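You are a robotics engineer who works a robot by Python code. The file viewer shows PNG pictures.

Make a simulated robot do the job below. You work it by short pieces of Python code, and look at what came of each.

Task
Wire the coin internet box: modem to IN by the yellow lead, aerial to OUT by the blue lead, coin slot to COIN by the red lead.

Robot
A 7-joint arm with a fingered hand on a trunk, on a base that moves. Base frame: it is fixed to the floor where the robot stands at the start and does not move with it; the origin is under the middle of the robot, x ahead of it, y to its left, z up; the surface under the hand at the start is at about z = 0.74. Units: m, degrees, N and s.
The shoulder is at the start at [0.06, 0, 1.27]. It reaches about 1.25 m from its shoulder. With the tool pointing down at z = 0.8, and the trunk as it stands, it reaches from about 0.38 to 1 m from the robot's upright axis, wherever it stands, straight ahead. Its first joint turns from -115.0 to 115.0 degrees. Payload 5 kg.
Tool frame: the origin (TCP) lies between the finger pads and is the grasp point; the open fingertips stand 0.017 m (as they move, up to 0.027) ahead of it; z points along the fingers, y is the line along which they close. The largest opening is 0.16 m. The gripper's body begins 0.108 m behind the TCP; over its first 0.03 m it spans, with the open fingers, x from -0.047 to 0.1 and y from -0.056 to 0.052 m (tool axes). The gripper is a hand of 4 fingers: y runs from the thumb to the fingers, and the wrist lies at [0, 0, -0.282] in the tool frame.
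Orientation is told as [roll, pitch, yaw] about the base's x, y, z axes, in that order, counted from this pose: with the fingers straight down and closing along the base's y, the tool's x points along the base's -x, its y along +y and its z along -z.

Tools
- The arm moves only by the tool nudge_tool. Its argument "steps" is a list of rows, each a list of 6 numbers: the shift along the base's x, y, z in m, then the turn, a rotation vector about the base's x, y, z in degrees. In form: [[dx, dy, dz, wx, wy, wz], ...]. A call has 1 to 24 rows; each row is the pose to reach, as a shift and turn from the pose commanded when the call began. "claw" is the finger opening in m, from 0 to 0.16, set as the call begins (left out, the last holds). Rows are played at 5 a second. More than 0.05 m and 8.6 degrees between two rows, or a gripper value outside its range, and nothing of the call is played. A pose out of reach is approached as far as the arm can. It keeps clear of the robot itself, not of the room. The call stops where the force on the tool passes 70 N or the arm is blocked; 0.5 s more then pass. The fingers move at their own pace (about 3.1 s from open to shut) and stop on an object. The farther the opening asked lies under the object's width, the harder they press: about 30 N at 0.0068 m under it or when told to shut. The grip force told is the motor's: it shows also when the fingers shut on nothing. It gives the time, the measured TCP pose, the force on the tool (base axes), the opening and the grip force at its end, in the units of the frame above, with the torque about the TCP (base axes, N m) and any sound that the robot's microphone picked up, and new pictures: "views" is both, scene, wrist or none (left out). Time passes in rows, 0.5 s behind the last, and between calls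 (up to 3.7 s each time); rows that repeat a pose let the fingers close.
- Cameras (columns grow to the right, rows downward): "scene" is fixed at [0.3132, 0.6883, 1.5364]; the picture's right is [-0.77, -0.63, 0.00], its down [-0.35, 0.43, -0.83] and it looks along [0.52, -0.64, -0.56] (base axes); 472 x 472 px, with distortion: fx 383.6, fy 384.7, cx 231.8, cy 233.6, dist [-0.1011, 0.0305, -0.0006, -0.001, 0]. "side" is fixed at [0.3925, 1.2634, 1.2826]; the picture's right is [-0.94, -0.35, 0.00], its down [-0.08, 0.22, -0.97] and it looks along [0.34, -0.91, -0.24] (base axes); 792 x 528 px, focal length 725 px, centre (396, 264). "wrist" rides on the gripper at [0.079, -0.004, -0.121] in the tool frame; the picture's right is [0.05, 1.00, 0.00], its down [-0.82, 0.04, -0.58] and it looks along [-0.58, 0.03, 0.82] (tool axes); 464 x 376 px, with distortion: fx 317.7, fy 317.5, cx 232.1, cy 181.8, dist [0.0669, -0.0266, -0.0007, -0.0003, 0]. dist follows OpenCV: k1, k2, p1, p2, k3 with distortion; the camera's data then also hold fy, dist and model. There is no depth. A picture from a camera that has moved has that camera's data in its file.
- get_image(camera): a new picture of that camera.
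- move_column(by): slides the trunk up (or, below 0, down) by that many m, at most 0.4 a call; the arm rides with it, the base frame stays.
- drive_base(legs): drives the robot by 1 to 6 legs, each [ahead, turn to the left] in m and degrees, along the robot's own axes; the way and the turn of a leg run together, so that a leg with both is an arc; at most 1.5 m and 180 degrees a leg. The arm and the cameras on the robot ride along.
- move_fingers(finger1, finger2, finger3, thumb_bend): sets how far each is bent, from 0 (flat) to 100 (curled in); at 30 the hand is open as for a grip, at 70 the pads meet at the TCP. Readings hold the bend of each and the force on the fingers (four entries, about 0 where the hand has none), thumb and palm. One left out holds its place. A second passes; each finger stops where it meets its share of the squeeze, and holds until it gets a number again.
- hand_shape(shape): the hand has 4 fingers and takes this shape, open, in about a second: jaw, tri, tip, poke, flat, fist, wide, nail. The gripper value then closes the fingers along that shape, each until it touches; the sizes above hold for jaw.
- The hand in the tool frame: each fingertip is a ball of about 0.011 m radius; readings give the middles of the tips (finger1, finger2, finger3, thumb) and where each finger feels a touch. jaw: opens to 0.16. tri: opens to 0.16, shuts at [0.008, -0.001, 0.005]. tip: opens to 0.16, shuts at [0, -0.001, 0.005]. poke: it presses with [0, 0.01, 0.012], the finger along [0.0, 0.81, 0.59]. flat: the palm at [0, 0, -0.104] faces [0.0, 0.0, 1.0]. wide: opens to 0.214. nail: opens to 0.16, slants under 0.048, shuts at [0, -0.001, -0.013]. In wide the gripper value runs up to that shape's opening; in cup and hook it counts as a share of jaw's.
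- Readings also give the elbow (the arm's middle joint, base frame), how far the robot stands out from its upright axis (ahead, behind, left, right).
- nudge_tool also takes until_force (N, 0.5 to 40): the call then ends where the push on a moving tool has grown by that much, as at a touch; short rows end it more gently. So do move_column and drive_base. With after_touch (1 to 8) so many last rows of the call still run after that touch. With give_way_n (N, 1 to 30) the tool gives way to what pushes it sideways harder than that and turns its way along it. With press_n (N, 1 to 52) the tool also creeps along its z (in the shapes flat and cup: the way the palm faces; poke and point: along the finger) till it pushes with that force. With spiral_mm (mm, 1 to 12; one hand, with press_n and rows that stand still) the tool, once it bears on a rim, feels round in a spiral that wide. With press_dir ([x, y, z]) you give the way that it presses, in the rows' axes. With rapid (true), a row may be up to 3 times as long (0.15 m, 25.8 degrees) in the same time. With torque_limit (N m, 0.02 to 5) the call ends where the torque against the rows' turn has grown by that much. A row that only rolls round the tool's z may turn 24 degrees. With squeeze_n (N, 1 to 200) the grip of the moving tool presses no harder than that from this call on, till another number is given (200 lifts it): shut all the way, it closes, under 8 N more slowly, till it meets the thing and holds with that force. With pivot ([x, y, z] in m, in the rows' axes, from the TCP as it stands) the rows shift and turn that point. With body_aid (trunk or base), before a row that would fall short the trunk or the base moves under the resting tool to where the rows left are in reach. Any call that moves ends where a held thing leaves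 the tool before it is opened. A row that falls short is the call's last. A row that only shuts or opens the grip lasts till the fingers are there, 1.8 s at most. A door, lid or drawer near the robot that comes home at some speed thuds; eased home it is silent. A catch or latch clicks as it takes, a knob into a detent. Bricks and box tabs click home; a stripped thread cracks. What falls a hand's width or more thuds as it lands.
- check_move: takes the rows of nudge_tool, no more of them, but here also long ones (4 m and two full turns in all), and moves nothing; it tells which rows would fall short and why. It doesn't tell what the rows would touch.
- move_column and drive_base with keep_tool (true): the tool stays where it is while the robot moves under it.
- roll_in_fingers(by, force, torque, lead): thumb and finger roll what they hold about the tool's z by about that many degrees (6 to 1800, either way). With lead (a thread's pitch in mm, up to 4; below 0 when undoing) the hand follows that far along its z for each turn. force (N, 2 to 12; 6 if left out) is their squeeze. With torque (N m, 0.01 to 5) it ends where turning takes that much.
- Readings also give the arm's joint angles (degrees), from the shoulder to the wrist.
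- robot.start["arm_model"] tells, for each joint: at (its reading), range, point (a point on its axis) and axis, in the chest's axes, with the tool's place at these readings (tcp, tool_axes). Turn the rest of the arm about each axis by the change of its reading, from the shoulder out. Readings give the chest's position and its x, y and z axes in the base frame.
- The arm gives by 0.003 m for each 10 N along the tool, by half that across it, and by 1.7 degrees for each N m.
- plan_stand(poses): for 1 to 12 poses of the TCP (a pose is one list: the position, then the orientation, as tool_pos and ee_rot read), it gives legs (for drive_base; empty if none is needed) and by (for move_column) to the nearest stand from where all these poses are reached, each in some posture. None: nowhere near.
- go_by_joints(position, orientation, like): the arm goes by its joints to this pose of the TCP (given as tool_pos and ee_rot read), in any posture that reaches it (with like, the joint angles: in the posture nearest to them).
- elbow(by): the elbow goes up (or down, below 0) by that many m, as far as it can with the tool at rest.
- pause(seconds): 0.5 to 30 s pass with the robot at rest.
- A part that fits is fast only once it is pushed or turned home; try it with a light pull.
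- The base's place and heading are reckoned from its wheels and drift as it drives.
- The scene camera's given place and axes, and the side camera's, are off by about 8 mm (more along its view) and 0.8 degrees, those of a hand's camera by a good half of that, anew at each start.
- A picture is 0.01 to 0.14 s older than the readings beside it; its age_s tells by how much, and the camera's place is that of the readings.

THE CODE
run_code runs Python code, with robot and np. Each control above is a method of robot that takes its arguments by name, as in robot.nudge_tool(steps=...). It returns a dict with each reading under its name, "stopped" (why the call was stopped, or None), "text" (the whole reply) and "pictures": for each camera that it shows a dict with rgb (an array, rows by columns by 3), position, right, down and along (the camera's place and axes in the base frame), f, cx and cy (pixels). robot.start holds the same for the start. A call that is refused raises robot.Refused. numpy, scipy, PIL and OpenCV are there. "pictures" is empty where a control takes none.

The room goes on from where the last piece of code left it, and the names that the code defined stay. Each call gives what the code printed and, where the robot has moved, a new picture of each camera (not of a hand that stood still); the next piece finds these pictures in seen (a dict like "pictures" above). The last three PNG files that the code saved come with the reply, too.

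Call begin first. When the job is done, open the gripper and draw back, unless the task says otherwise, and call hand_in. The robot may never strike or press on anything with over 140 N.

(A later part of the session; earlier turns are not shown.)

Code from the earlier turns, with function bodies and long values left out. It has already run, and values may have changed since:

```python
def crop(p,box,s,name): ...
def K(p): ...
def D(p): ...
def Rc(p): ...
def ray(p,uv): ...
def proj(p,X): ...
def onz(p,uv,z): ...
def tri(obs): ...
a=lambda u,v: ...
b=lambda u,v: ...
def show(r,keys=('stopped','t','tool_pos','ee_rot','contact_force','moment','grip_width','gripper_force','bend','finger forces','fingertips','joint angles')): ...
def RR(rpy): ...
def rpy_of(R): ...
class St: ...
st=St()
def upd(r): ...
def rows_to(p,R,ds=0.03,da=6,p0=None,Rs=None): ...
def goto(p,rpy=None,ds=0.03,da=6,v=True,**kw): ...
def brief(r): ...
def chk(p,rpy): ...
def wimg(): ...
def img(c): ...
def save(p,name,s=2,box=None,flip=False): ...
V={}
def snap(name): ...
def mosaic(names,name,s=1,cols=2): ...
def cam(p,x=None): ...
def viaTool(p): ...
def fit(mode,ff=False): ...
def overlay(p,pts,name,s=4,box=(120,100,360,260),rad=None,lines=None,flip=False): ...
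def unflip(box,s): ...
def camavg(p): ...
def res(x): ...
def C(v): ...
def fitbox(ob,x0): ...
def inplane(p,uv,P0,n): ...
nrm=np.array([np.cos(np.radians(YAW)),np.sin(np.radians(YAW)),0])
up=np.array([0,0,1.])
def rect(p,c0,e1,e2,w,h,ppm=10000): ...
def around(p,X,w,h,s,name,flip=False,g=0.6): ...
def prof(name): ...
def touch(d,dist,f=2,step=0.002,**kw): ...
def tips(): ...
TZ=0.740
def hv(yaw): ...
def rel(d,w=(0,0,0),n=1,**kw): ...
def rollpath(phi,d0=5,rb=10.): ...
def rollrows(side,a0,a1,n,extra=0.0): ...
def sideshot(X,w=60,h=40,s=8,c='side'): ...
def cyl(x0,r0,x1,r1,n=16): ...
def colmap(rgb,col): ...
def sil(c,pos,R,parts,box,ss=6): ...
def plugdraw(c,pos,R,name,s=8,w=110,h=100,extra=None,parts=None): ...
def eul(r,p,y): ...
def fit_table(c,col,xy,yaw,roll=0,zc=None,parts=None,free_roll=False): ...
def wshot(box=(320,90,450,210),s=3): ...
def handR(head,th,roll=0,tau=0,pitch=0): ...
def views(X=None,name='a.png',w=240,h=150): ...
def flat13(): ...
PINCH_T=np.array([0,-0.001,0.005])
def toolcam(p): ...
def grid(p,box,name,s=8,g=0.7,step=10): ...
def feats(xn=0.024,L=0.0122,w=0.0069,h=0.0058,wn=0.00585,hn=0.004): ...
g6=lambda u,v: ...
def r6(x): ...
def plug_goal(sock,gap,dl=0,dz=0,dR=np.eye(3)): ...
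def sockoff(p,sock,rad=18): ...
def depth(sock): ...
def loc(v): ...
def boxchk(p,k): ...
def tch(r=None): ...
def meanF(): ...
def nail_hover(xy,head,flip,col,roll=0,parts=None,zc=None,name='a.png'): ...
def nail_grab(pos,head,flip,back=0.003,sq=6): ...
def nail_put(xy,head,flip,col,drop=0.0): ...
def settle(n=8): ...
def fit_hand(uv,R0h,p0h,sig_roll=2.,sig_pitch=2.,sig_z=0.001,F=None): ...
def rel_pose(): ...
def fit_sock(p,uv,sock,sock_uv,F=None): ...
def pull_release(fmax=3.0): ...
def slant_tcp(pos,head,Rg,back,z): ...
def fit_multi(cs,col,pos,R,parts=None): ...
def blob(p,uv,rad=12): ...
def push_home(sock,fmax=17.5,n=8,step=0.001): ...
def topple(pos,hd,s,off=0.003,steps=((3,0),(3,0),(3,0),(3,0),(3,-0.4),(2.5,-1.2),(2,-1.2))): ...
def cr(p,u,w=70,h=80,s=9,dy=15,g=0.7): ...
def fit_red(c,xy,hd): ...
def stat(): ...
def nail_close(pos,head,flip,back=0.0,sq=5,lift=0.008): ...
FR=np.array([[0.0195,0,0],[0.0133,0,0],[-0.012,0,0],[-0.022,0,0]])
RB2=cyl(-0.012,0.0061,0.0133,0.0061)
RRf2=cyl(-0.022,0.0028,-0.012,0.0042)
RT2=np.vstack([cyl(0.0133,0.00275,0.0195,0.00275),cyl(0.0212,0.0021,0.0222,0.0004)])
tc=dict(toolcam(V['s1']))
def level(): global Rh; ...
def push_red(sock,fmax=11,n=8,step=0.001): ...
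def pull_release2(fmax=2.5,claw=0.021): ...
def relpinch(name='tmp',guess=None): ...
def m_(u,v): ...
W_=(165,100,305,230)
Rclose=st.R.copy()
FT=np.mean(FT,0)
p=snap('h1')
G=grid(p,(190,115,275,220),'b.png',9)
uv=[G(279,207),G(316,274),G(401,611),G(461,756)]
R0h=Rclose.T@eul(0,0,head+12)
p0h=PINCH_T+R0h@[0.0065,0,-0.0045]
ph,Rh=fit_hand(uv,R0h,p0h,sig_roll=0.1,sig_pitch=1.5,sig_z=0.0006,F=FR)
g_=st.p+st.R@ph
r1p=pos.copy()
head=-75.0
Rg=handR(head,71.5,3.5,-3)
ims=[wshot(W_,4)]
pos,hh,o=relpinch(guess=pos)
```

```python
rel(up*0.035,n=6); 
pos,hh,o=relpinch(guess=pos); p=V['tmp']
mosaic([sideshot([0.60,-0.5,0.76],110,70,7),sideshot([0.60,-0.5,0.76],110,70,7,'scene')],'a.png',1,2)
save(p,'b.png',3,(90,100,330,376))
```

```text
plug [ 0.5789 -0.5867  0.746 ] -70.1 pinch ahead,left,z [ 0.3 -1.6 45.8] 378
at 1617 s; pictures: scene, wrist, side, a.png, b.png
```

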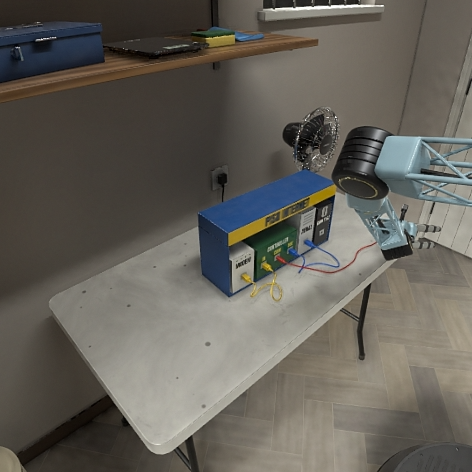

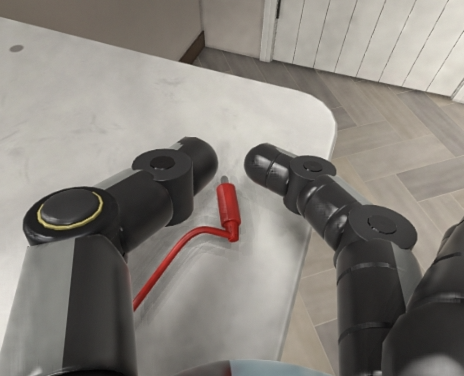

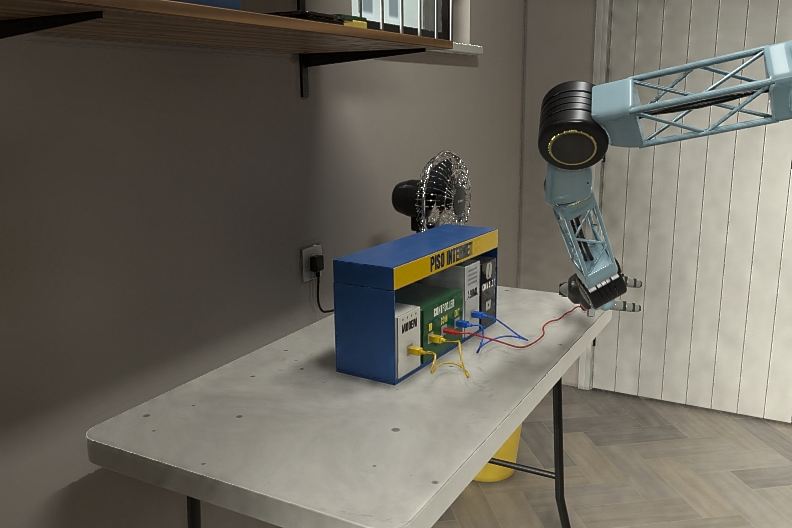

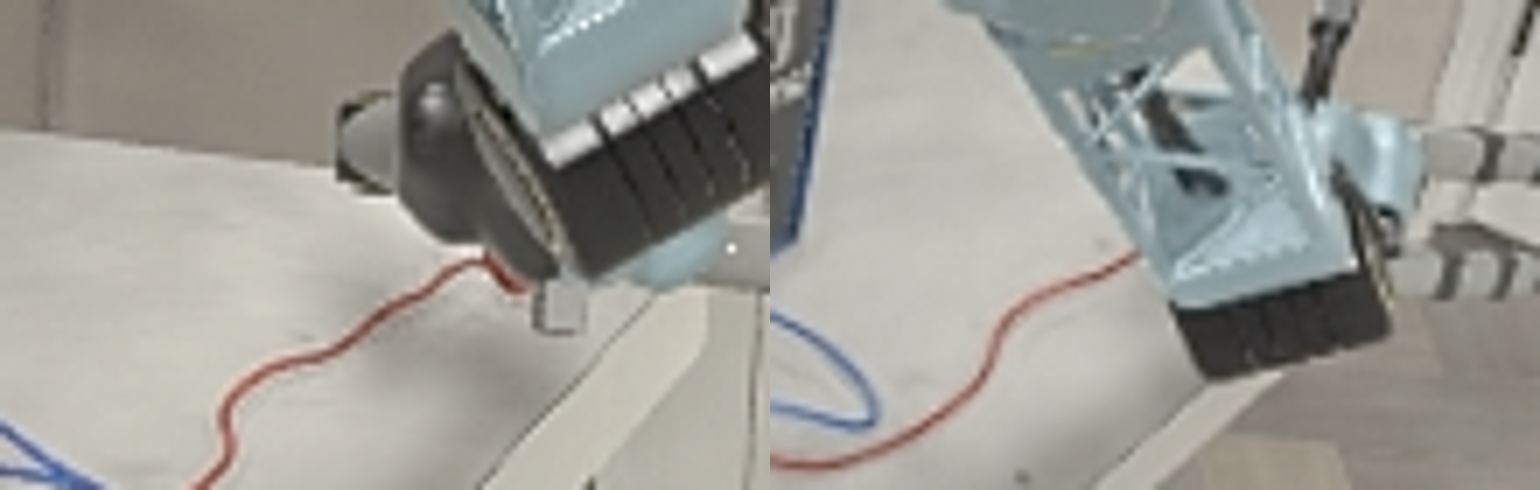

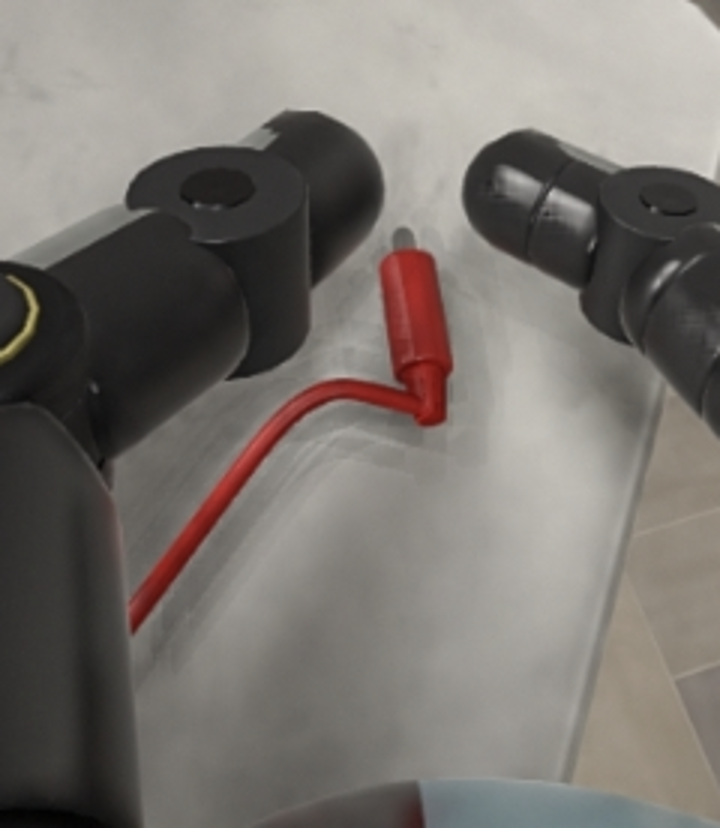

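```python
r1p=pos.copy(); head=-71.0
Rg=handR(head,71.5,3.5,-3)
goto(slant_tcp(r1p,head,Rg,0.0075,TZ+0.036),Rg,ds=0.005,da=3,v=False,until_force=3)
pos,hh,o=relpinch(guess=pos); ims=[wshot(W_,3)]
rel(hv(head)*(-0.0075-o[0]/1000)*0.8+hv(head+90)*(-o[1]/1000*0.8)-up*0.006,n=4)
pos,hh,o=relpinch(guess=pos); ims.append(wshot(W_,3))
rel(-up*0.010,n=5)
pos,hh,o=relpinch(guess=pos); ims.append(wshot(W_,3))
r=touch([0,0,-1],0.014,3,0.001); stat(); print(tips()[[1,3]])
pos,hh,o=relpinch(guess=pos); ims.append(wshot(W_,3)); mosaic(ims,'a.png',1,4)
```

```text
plug [ 0.5792 -0.587   0.746 ] -70.0 pinch ahead,left,z [-7.5 -0.3 35. ] 211
plug [ 0.5787 -0.5854  0.746 ] -70.1 pinch ahead,left,z [-8.2  1.1 30.4] 227
plug [ 0.5775 -0.5872  0.746 ] -70.2 pinch ahead,left,z [-8.4  2.4 19.8] 237
1624.5 stopped in row 12: the force on the tool changed by as much as was asked; the commanded pose now lies on the row's line, as far along as the tool got [ 0.576 -0.576  0.753] 0.012 [0.0, 1.5, 0.0, 0.0, 0.3, 0.0] touch: [-, [-0.0086, 0.0157, 0.0145], -, [-0.0121, -0.0177, 0.0078]]
[[ 0.5615 -0.5869  0.7501]
 [ 0.5937 -0.5747  0.7525]]
plug [ 0.5775 -0.5846  0.746 ] -66.9 pinch ahead,left,z [-3.8  1.8 11.4] 260
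at 1625 s; pictures: scene, wrist, side, a.png
```

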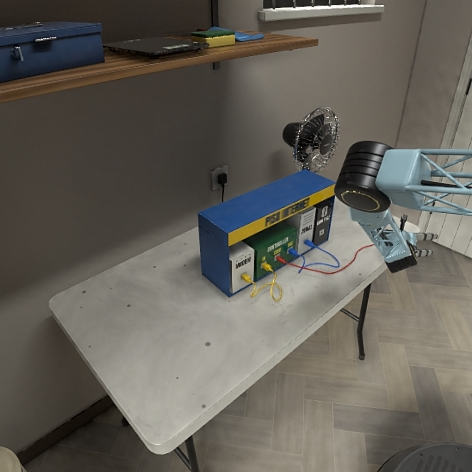

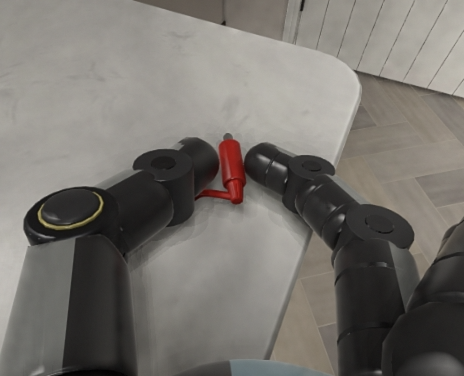

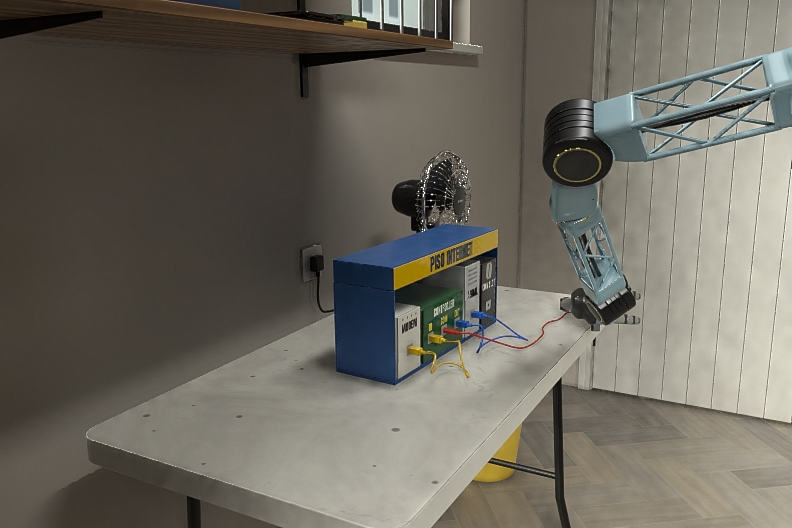

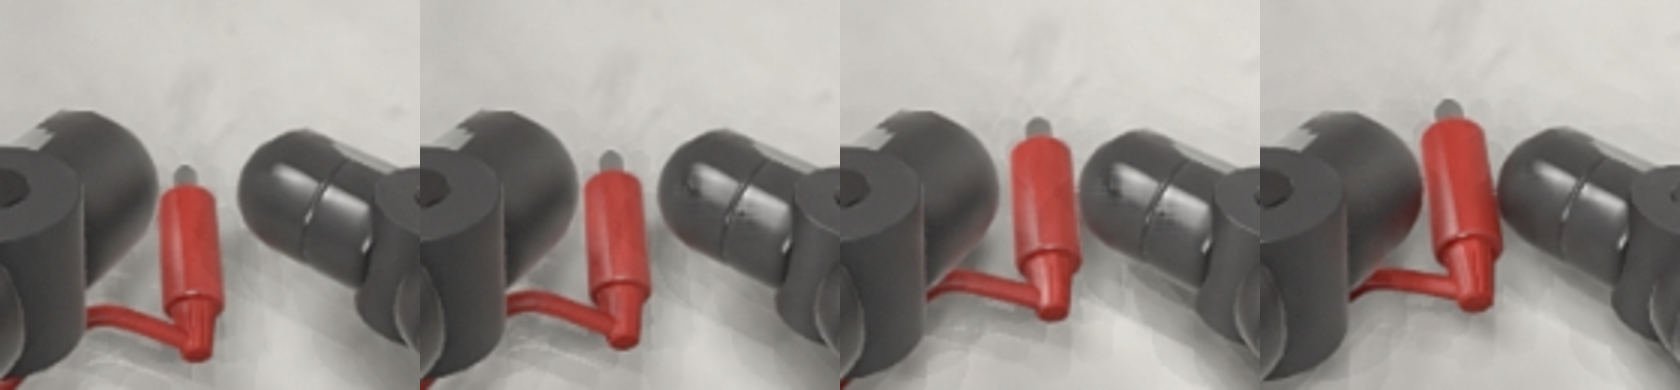

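```python
r=upd(robot.nudge_tool(steps=[[0]*6]*7,claw=0.0,squeeze_n=12,press_n=4.5,press_dir=[0,0,-1])); stat(); ims=[wshot(W_,3)]
r=rel([0,0,0.008],n=4); stat()
r=upd(robot.nudge_tool(steps=[[0]*6]*6,claw=0.0,squeeze_n=20)); upd(robot.pause(seconds=1)); stat(); ims.append(wshot(W_,3))
if st.r['finger forces'][1]>2:
    Rg=handR(-96,70,3.5,-3); P=np.array([0.578,-0.597,TZ+0.022])
    goto(P-Rg@PINCH_T,Rg,ds=0.003,da=2.5,v=False,until_force=2.5); stat(); print(meanF(),tips()); ims.append(wshot(W_,3))
mosaic(ims,'a.png',1,len(ims))
```

```text
1627.0 None [ 0.576 -0.576  0.753] 0.0033 [0.0, 11.4, 0.0, 0.0, 11.3, 0.0] touch: [-, [-0.0026, 0.0056, 0.0055], -, [-0.0024, -0.0057, 0.0082]]
1628.2 None [ 0.573 -0.575  0.758] 0.0043 [0.0, 6.2, 0.1, 0.1, 6.1, 0.0] touch: [-, [-0.0027, 0.0058, 0.0067], -, [-0.0022, -0.005, 0.0067]]
1630.5 None [ 0.573 -0.575  0.758] 0.0038 [0.0, 8.4, 0.0, 0.0, 8.5, 0.0] touch: [-, [-0.0027, 0.0061, 0.0061], -, [-0.0019, -0.0055, 0.0071]]
1633.1 None [ 0.579 -0.593  0.765] 0.0038 [0.0, 8.2, 0.0, 0.0, 8.3, 0.1] touch: [-, [-0.0029, 0.0056, 0.0057], -, [-0.0019, -0.0061, 0.0065]]
[-0.16 -0.2  -0.35] [[ 0.4818 -0.5916  0.7863]
 [ 0.5659 -0.597   0.7616]
 [ 0.488  -0.5718  0.7301]
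 [ 0.5942 -0.599   0.7654]]
at 1634 s; pictures: scene, wrist, side, a.png
```

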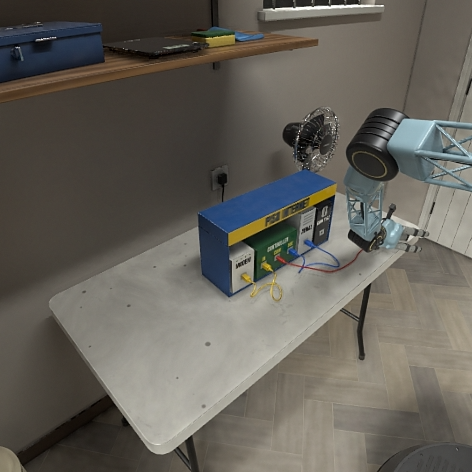

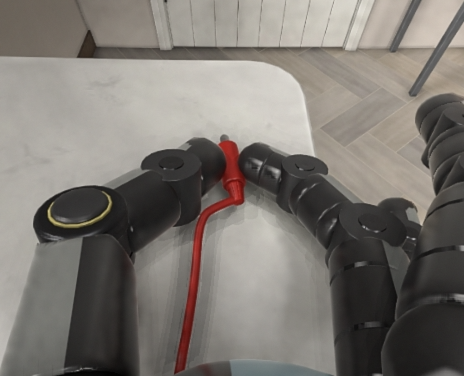

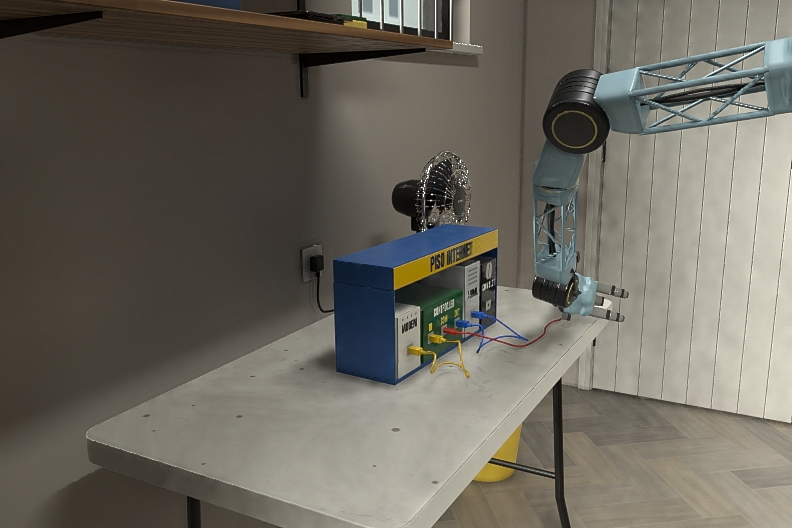

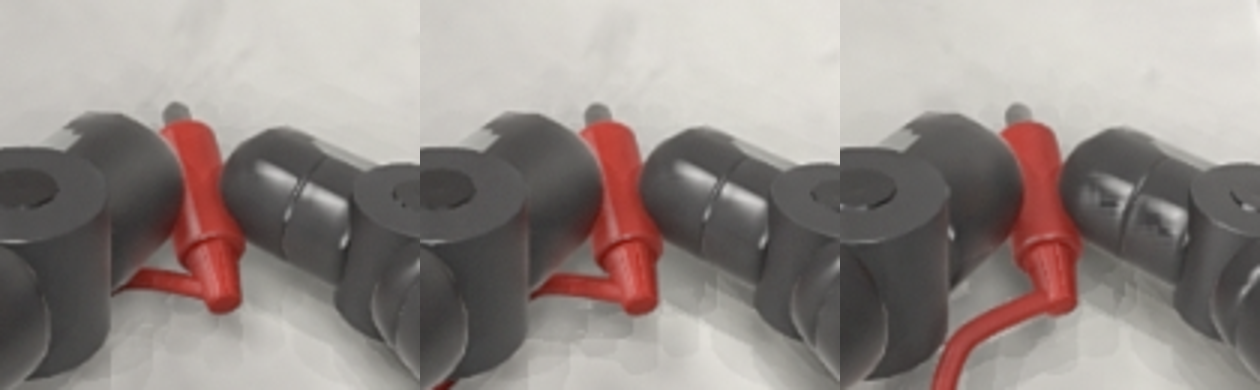

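```python
ims=[]
r=touch([0,0,-1],0.016,2.5,0.001); stat(); print(tips()[[1,3]]); ims.append(wshot(W_,3))
upd(robot.nudge_tool(steps=[[0,0,0.0007,0,0,0]]*6,claw=0.014)); upd(robot.pause(seconds=1)); stat(); ims.append(wshot(W_,3))
rel(up*0.016,n=5); stat(); ims.append(wshot(W_,3))
g_=st.p+st.R@ph; head=-90
pos,hh,o=relpinch(guess=g_); mosaic(ims,'a.png',1,3)
```

```text
1636.5 stopped in row 11: the force on the tool changed by as much as was asked; the commanded pose now lies on the row's line, as far along as the tool got [ 0.578 -0.593  0.755] 0.004 [0.1, 16.5, 1.9, 0.0, 16.3, 0.0] touch: [-, [-0.004, 0.006, 0.0059], [-0.0395, 0.0551, -0.071], [-0.0031, -0.0062, 0.0063]]
[[ 0.5642 -0.5964  0.7523]
 [ 0.5902 -0.5989  0.7538]]
1639.7 None [ 0.578 -0.593  0.756] 0.0141 [0.0, 0.1, 0.7, 0.0, 0.0, 0.0] touch: [-, -, [-0.0399, 0.0562, -0.0689], -]
1641.1 None [ 0.579 -0.592  0.772] 0.0141 [0.0, 0.1, 0.0, 0.0, 0.0, 0.0] ]
plug [ 0.5798 -0.5993  0.746 ] -91.0 pinch ahead,left,z [-2.4 -0.4 29.9] 291
at 1642 s; pictures: scene, wrist, side, a.png
```

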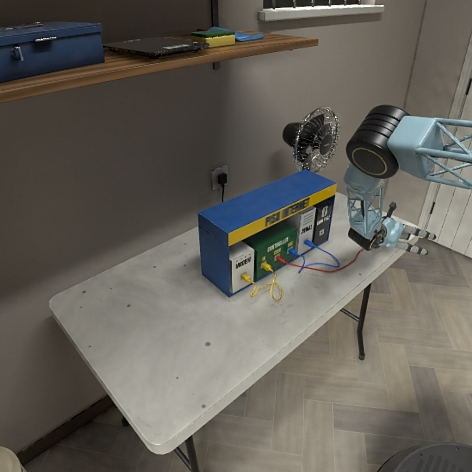

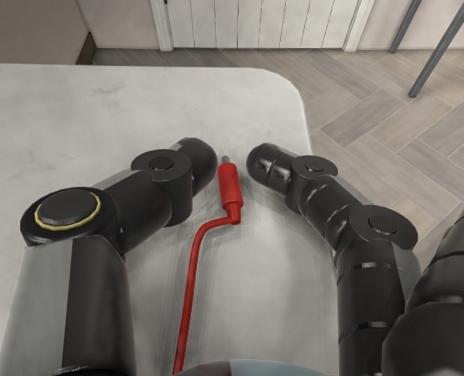

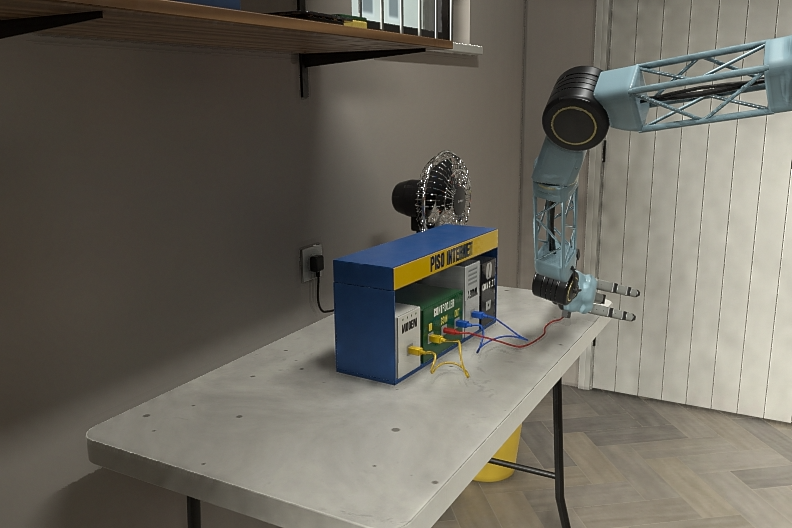

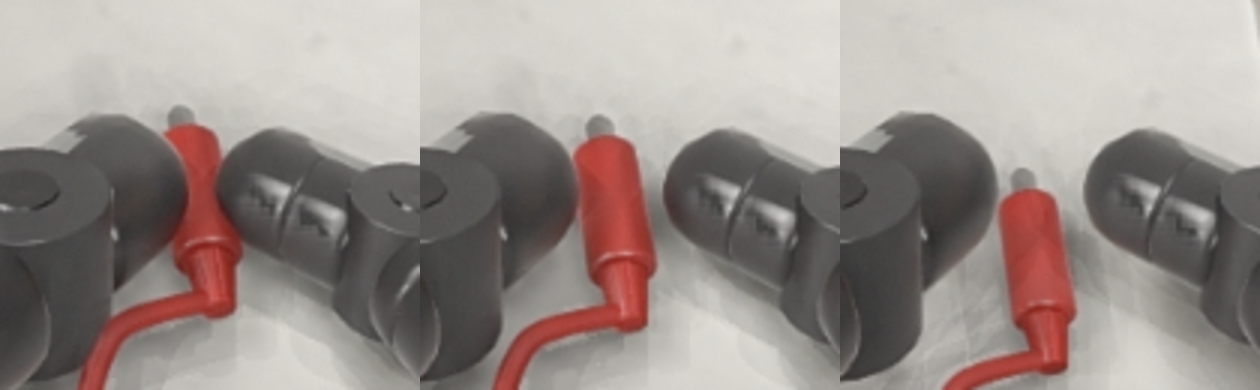

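```python
r1p=pos.copy(); head=-89.5
Rg=handR(head,69.5,3.5,-3)
goto(slant_tcp(r1p,head,Rg,0.007,TZ+0.026),Rg,ds=0.005,da=3,v=False,until_force=3)
pos,hh,o=relpinch(guess=pos); ims=[wshot(W_,3)]
rel(hv(head)*(-0.007-o[0]/1000)*0.8+hv(head+90)*(-o[1]/1000*0.8)-up*0.008,n=4)
pos,hh,o=relpinch(guess=pos); ims.append(wshot(W_,3))
r=touch([0,0,-1],0.012,3,0.001); stat(); print(tips()[[1,3]])
pos,hh,o=relpinch(guess=pos); ims.append(wshot(W_,3)); mosaic(ims,'a.png',1,3)
```

```text
plug [ 0.5795 -0.6006  0.746 ] -91.0 pinch ahead,left,z [-7.9  1.3 27.4] 335
plug [ 0.5788 -0.5998  0.746 ] -91.3 pinch ahead,left,z [-6.2 -2.  20. ] 273
1647.2 stopped in row 10: the force on the tool changed by as much as was asked; the commanded pose now lies on the row's line, as far along as the tool got [ 0.578 -0.588  0.754] 0.014 [0.0, 1.4, 0.1, 0.0, 0.4, 0.0] touch: [-, [-0.007, 0.0169, 0.0151], -, -]
[[ 0.5597 -0.5928  0.7512]
 [ 0.5961 -0.5929  0.7527]]
plug [ 0.5787 -0.5988  0.746 ] -90.7 pinch ahead,left,z [-5.9 -0.4 11.9] 268
at 1648 s; pictures: scene, wrist, side, a.png
```

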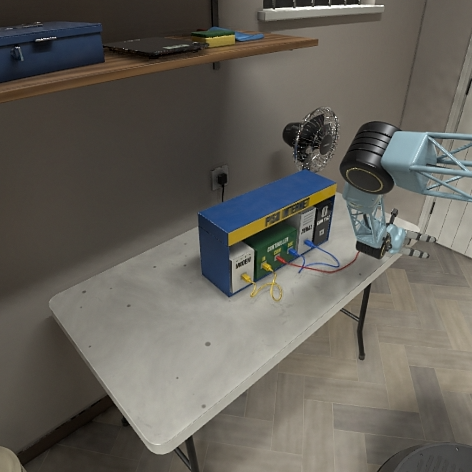

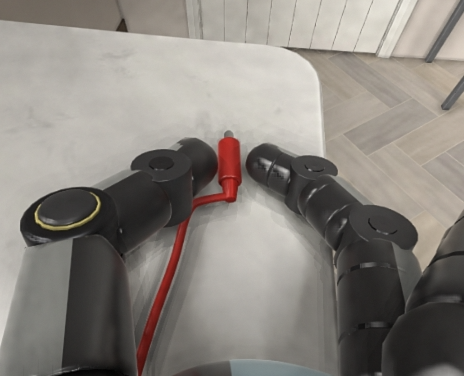

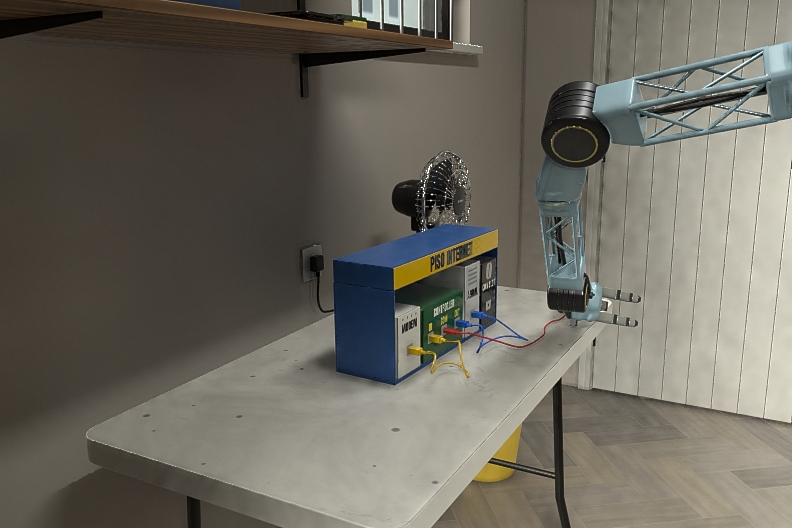

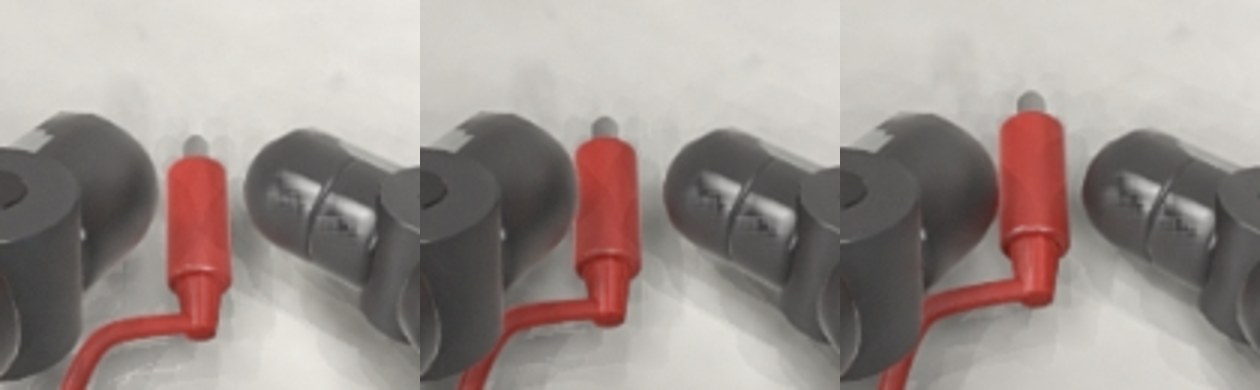

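```python
ims=[wshot(W_,3)]
r=upd(robot.nudge_tool(steps=[[0]*6]*7,claw=0.0,squeeze_n=12,press_n=6,press_dir=[0,0,-1])); Rclose=st.R.copy(); print(st.p+st.R@PINCH_T,tips()[[1,3]]); stat(); ims.append(wshot(W_,3))
r=rel([0,0.002,0.012],n=4); stat(); ims.append(wshot(W_,3))
for sq in (20,30):
    if st.r['finger forces'][1]<2: break
    r=upd(robot.nudge_tool(steps=[[0]*6]*6,claw=0.0,squeeze_n=sq)); upd(robot.pause(seconds=1)); stat()
ims.append(wshot(W_,3)); mosaic(ims,'a.png',1,4)
rel([0,0.003,0.008],n=2); flat13(); stat()
FT=[];TT=[]
for i in range(4):
    upd(robot.pause(seconds=0.5)); FT.append(st.r['fingertips']); TT.append([st.r['touch'][1],st.r['touch'][3]])
FT=np.mean(FT,0); print(FT,st.r['bend'],np.mean(TT,0))
p=snap('h1'); G=grid(p,(190,115,275,220),'b.png',9)
```

```text
[ 0.5786 -0.5933  0.7509] [[ 0.5648 -0.5938  0.7496]
 [ 0.5939 -0.593   0.7523]]
1649.9 None [ 0.578 -0.589  0.753] 0.0059 [0.0, 11.5, 0.1, 0.0, 12.6, 0.0] touch: [-, [-0.0025, 0.0053, 0.0067], -, [-0.0039, -0.0093, 0.0088]]
1651.0 None [ 0.577 -0.588  0.761] 0.0055 [0.1, 5.7, 0.0, 0.0, 5.1, 0.0] touch: [-, [-0.0019, 0.0047, 0.0069], -, [-0.0024, -0.0062, 0.0055]]
1653.3 None [ 0.577 -0.588  0.761] 0.0058 [0.0, 7.8, 0.0, 0.0, 6.9, 0.0] touch: [-, [-0.0019, 0.0056, 0.0052], -, [-0.0028, -0.0055, 0.0057]]
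1655.6 None [ 0.577 -0.588  0.761] 0.0058 [0.1, 11.3, 0.0, 0.0, 10.2, 0.1] touch: [-, [-0.0028, 0.0043, 0.0064], -, [-0.0034, -0.0059, 0.0059]]
1657.3 None [ 0.578 -0.583  0.769] 0.1298 [0.0, 11.3, 0.1, 0.0, 10.2, 0.0] touch: [-, [-0.0028, 0.0061, 0.0062], -, [-0.0028, -0.0059, 0.0061]]
[[ 0.0304  0.1268 -0.0157]
 [ 0.0004  0.0118  0.0064]
 [-0.0305  0.1258 -0.0154]
 [ 0.0004 -0.0164  0.0038]] [0.0, 69.0, 0.0, 68.0] [[-0.0028  0.0047  0.006 ]
 [-0.0034 -0.006   0.006 ]]
at 1660 s; pictures: scene, wrist, side, a.png, b.png
```

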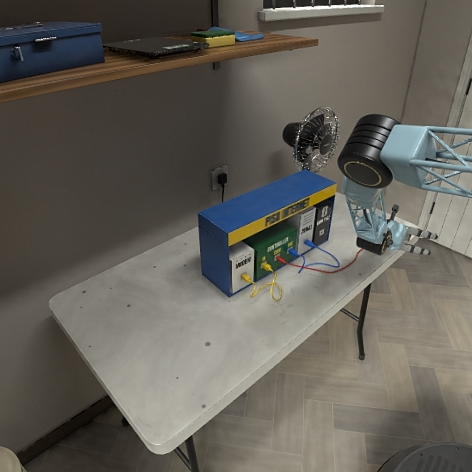

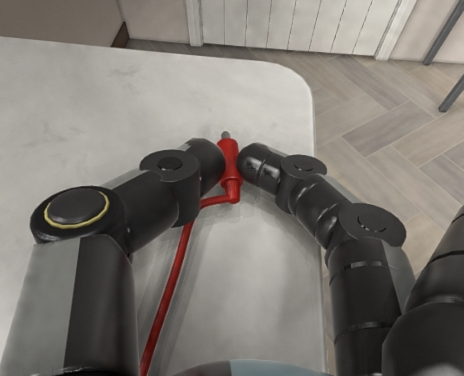

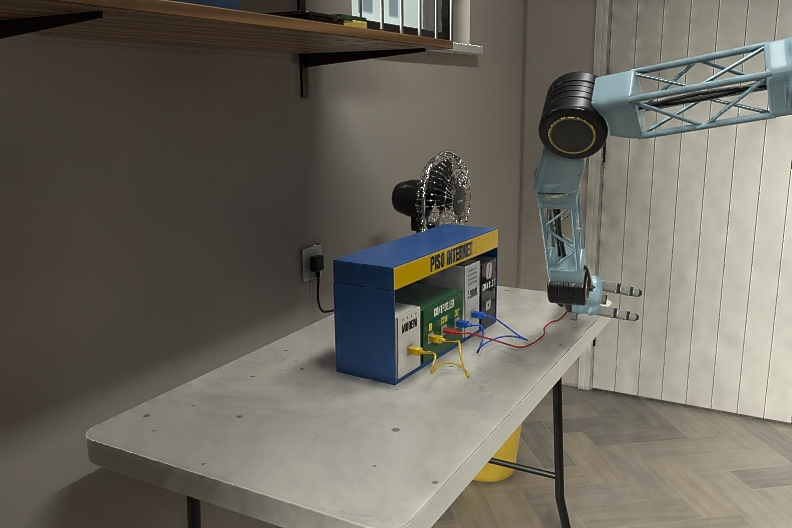

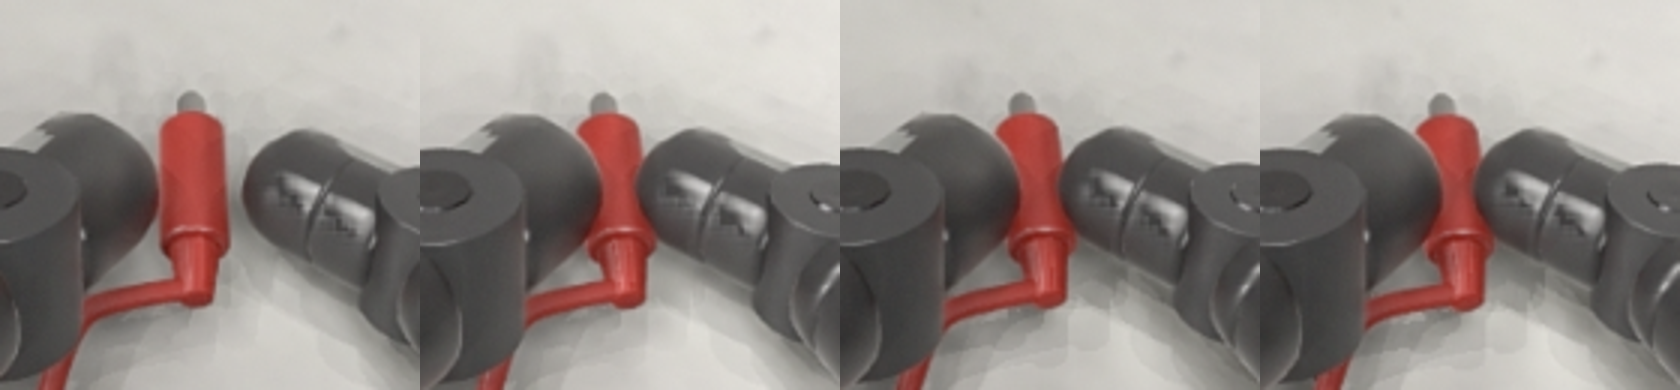

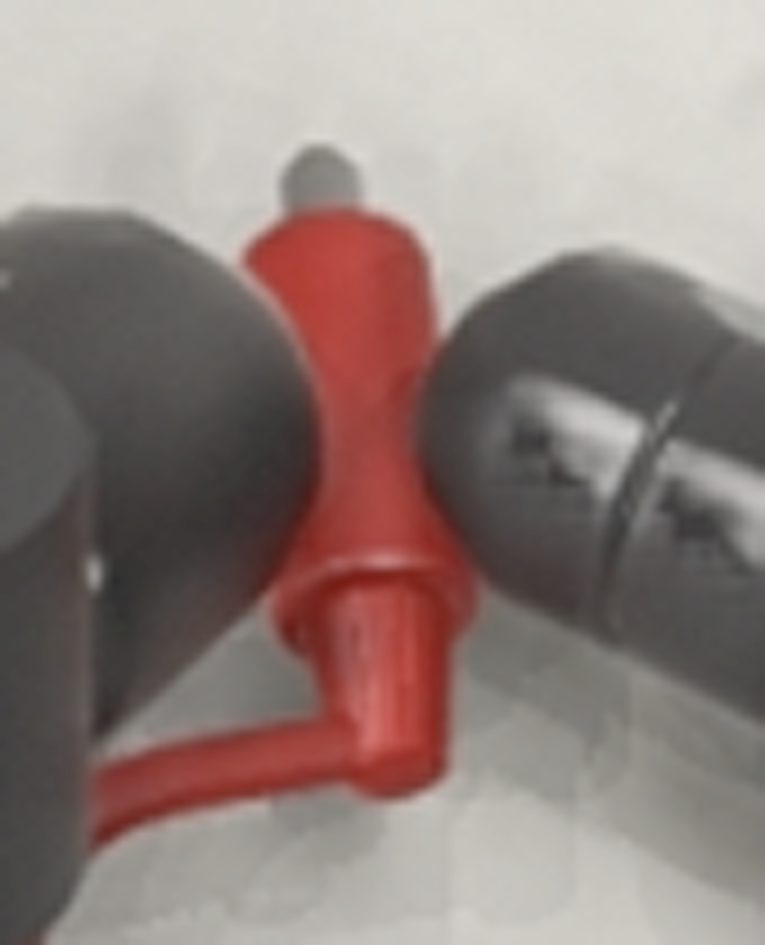

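```python
uv=[G(321,186),G(333,264),G(374,614),G(392,768)]
R0h=Rclose.T@eul(0,0,head+3); p0h=PINCH_T+np.array([0,-0.001,0])+R0h@[0.0055,0,-0.0045]
ph,Rh=fit_hand(uv,R0h,p0h,sig_roll=0.1,sig_pitch=1.5,sig_z=0.0006,F=FR)
level(); print('pinch in plug frame',Rh.T@((FT[1]+FT[3])/2-ph)*1000, 'tips in plug frame',(FT-ph)@Rh*1000); print(Rh[:,0],np.degrees(np.arcsin(Rh[1,0])))
tc['rgb']=p['rgb']; plugdraw(tc,ph,Rh,'b.png',parts=[(q,(0,255,0)) for q in (RB2,RRf2,RT2)])
pg,Rt=plug_goal('slot',0.06); print(pg,Rt[:,2],Rt[:,1])
ims=[]; XB=[0.68,-0.30,0.79]
goto([0.59,-0.545,0.86],None,ds=0.01,v=False); stat()
R1=handR(-60,70,2,-3); goto([0.63,-0.47,0.90],R1,ds=0.012,da=3,v=False); stat(); ims.append(sideshot(XB,230,170,4))
R2=handR(-35,70,1,-3); goto([0.675,-0.39,0.89],R2,ds=0.012,da=3,v=False); stat()
goto(pg+up*0.04,Rt,ds=0.012,da=3,v=False); stat(); ims.append(sideshot(XB,230,170,4)); mosaic(ims,'a.png',1,2); show(st.r); print(st.r['elbow'])
```

```text
fit [-1.3128 -0.9749  0.1749] [-0.     -1.8102  0.4798] 1.2068286786882625
pinch in plug frame [-3.7665  1.4478  4.7482] tips in plug frame [[ -26.6922 -125.8659   40.316 ]
 [  -4.1787  -12.6978    4.2671]
 [ -48.6919 -122.3276  -16.3709]
 [  -3.3543   15.5935    5.2293]]
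[ 0.3677 -0.1143  0.9229] -6.564651308978585
[ 0.6827 -0.3339  0.8063] [ 0.8842 -0.285  -0.3701] [-0.3068 -0.9518  0.    ]
1662.3 None [ 0.591 -0.546  0.861] 0.1308 [0.1, 11.1, 0.1, 0.0, 10.9, 0.0] touch: [-, [-0.0028, 0.0048, 0.0065], -, [-0.0029, -0.0063, 0.0057]]
1664.6 None [ 0.63  -0.47   0.902] 0.1308 [0.0, 11.0, 0.1, 0.0, 10.8, 0.0] touch: [-, [-0.003, 0.0048, 0.0061], -, [-0.0026, -0.006, 0.0063]]
1667.1 None [ 0.675 -0.39   0.89 ] 0.1308 [0.1, 11.0, 0.1, 0.1, 11.0, 0.0] touch: [-, [-0.0025, 0.0045, 0.0066], -, [-0.0028, -0.0054, 0.0059]]
1669.0 None [ 0.682 -0.332  0.846] 0.1308 [0.0, 10.9, 0.0, 0.0, 10.7, 0.0] touch: [-, [-0.0029, 0.0056, 0.0056], -, [-0.0037, -0.0058, 0.0059]]
stopped: None | t: 1669.0 | tool_pos: [0.6825, -0.332, 0.8463] | ee_rot: [-0.3, 68.5, 162.1] | contact_force: [0.2, 0.3, 0.1] | moment: [0.0, 0.04, -0.01] | grip_width: 0.1308 | gripper_force: 10.5 | bend: [0.0, 69.0, 0.0, 68.0] | finger forces: [0.0, 10.9, 0.0, 0.0, 10.7, 0.0] | fingertips: [[0.0304, 0.1268, -0.0157], [0.0004, 0.0118, 0.0064], [-0.0305, 0.1258, -0.0154], [0.0004, -0.0164, 0.0038]] | joint angles: [-8.1, 90.7, -39.5, 115.8, 4.9, -83.7, 135.7]
[0.558, 0.043, 1.2811]
at 1669 s; pictures: scene, wrist, side, b.png, a.png
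```

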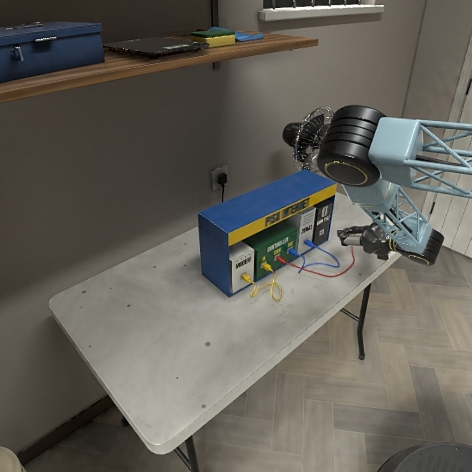

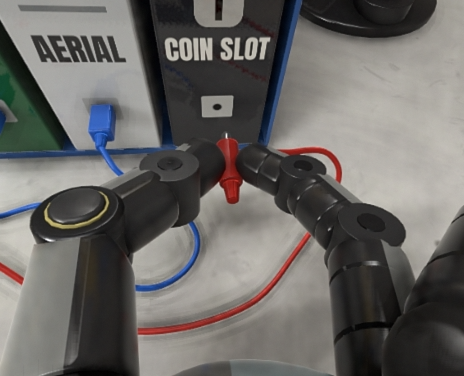

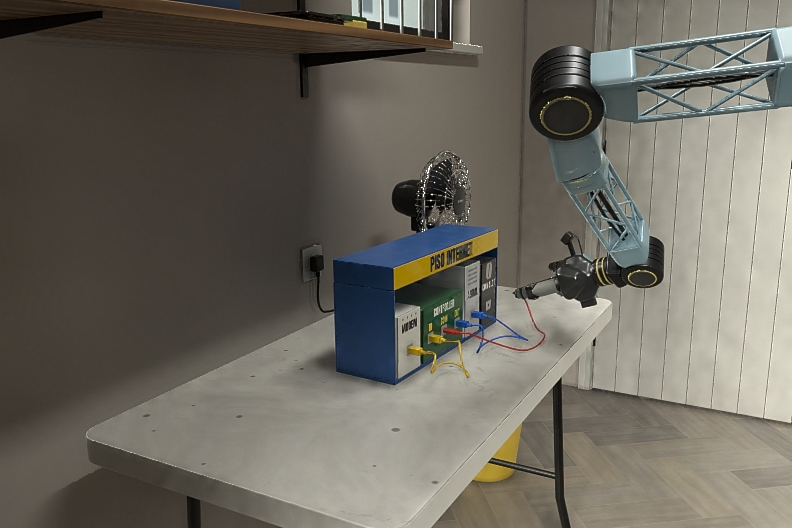

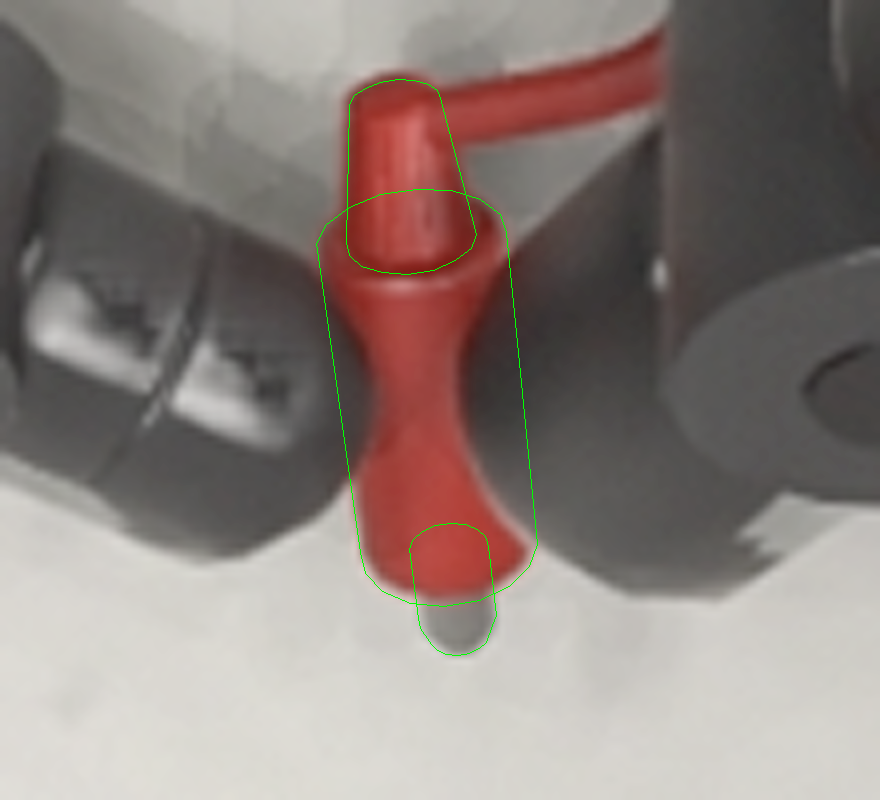

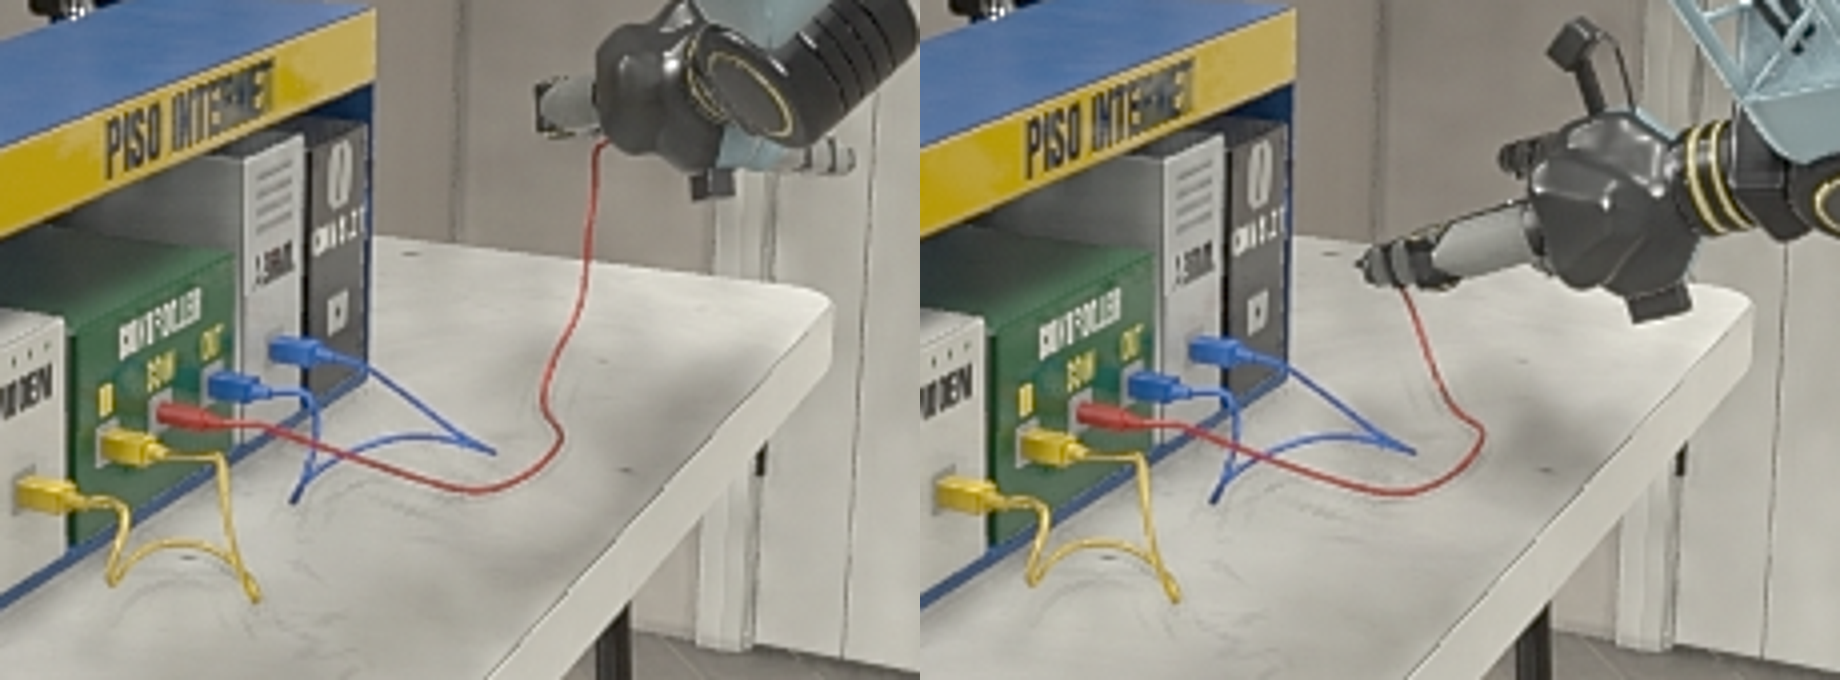

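```python
pg,Rt=plug_goal('slot',0.03,dz=0.0005); goto(pg,Rt,ds=0.005,until_force=3,v=False)
ims=[]; LOG=[]
def look(nm,rad=10):
    p=snap(nm)
    try: d=sockoff(p,'slot',rad)
    except Exception as e: d=None; print('blob fail')
    print('   depth',depth('slot'),'F',loc(st.r['mean force']),st.r['finger forces'][1]); ims.append(cr(p,(226,135),60,90,6,10)); return d
d=look('j0',12)
for k,gap in enumerate((0.020,0.014,0.010,0.007)):
    dl=d-nrm*(d@nrm); rel(nrm*(d@nrm-gap)+dl*0.6,n=5,until_force=2); d=look('j%d'%(k+1))
    if d is None or st.r['stopped']: break
mosaic(ims,'a.png',1,5)
```

```text
uv [217.3081  95.3777] pred [217.4187  95.0987] area 70.13888888888889 to go: gap,left,up (mm) [29.3503  1.8271 -0.1515] plug rpy [-0.3007  0.0405 -0.2663]
   depth [-29.9  -1.   -0.9] F [-0.39  0.06 -0.28] 10.8
uv [219.9124 106.1243] pred [219.8173 107.5974] area 69.97222222222223 to go: gap,left,up (mm) [19.2035  1.1674  0.8512] plug rpy [-0.3012  0.0388 -0.2517]
   depth [-19.7  -0.8  -0.6] F [-0.11  0.28 -0.2 ] 10.9
uv [220.8248 113.1257] pred [220.1677 114.6243] area 68.91666666666667 to go: gap,left,up (mm) [13.6156  1.1128  0.7852] plug rpy [-0.2731 -0.008  -0.3063]
   depth [-13.9  -0.4  -0.3] F [ 0.09  0.23 -0.24] 10.8
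uv [223.2318 119.6499] pred [222.525  120.2431] area 68.33333333333333 to go: gap,left,up (mm) [10.585  -0.105  -1.5147] plug rpy [-0.2664  0.0576 -0.3281]
   depth [-11.    0.3   1.9] F [-0.09 -0.09  0.2 ] 10.8
uv [223.6809 122.4437] pred [222.8024 122.8601] area 68.91666666666667 to go: gap,left,up (mm) [ 7.0579  0.032  -0.0665] plug rpy [-0.2872  0.0367 -0.2846]
   depth [-7.6 -0.1 -0.1] F [ 0.11  0.17 -0.17] 10.7
at 1680 s; pictures: scene, wrist, side, a.png
```

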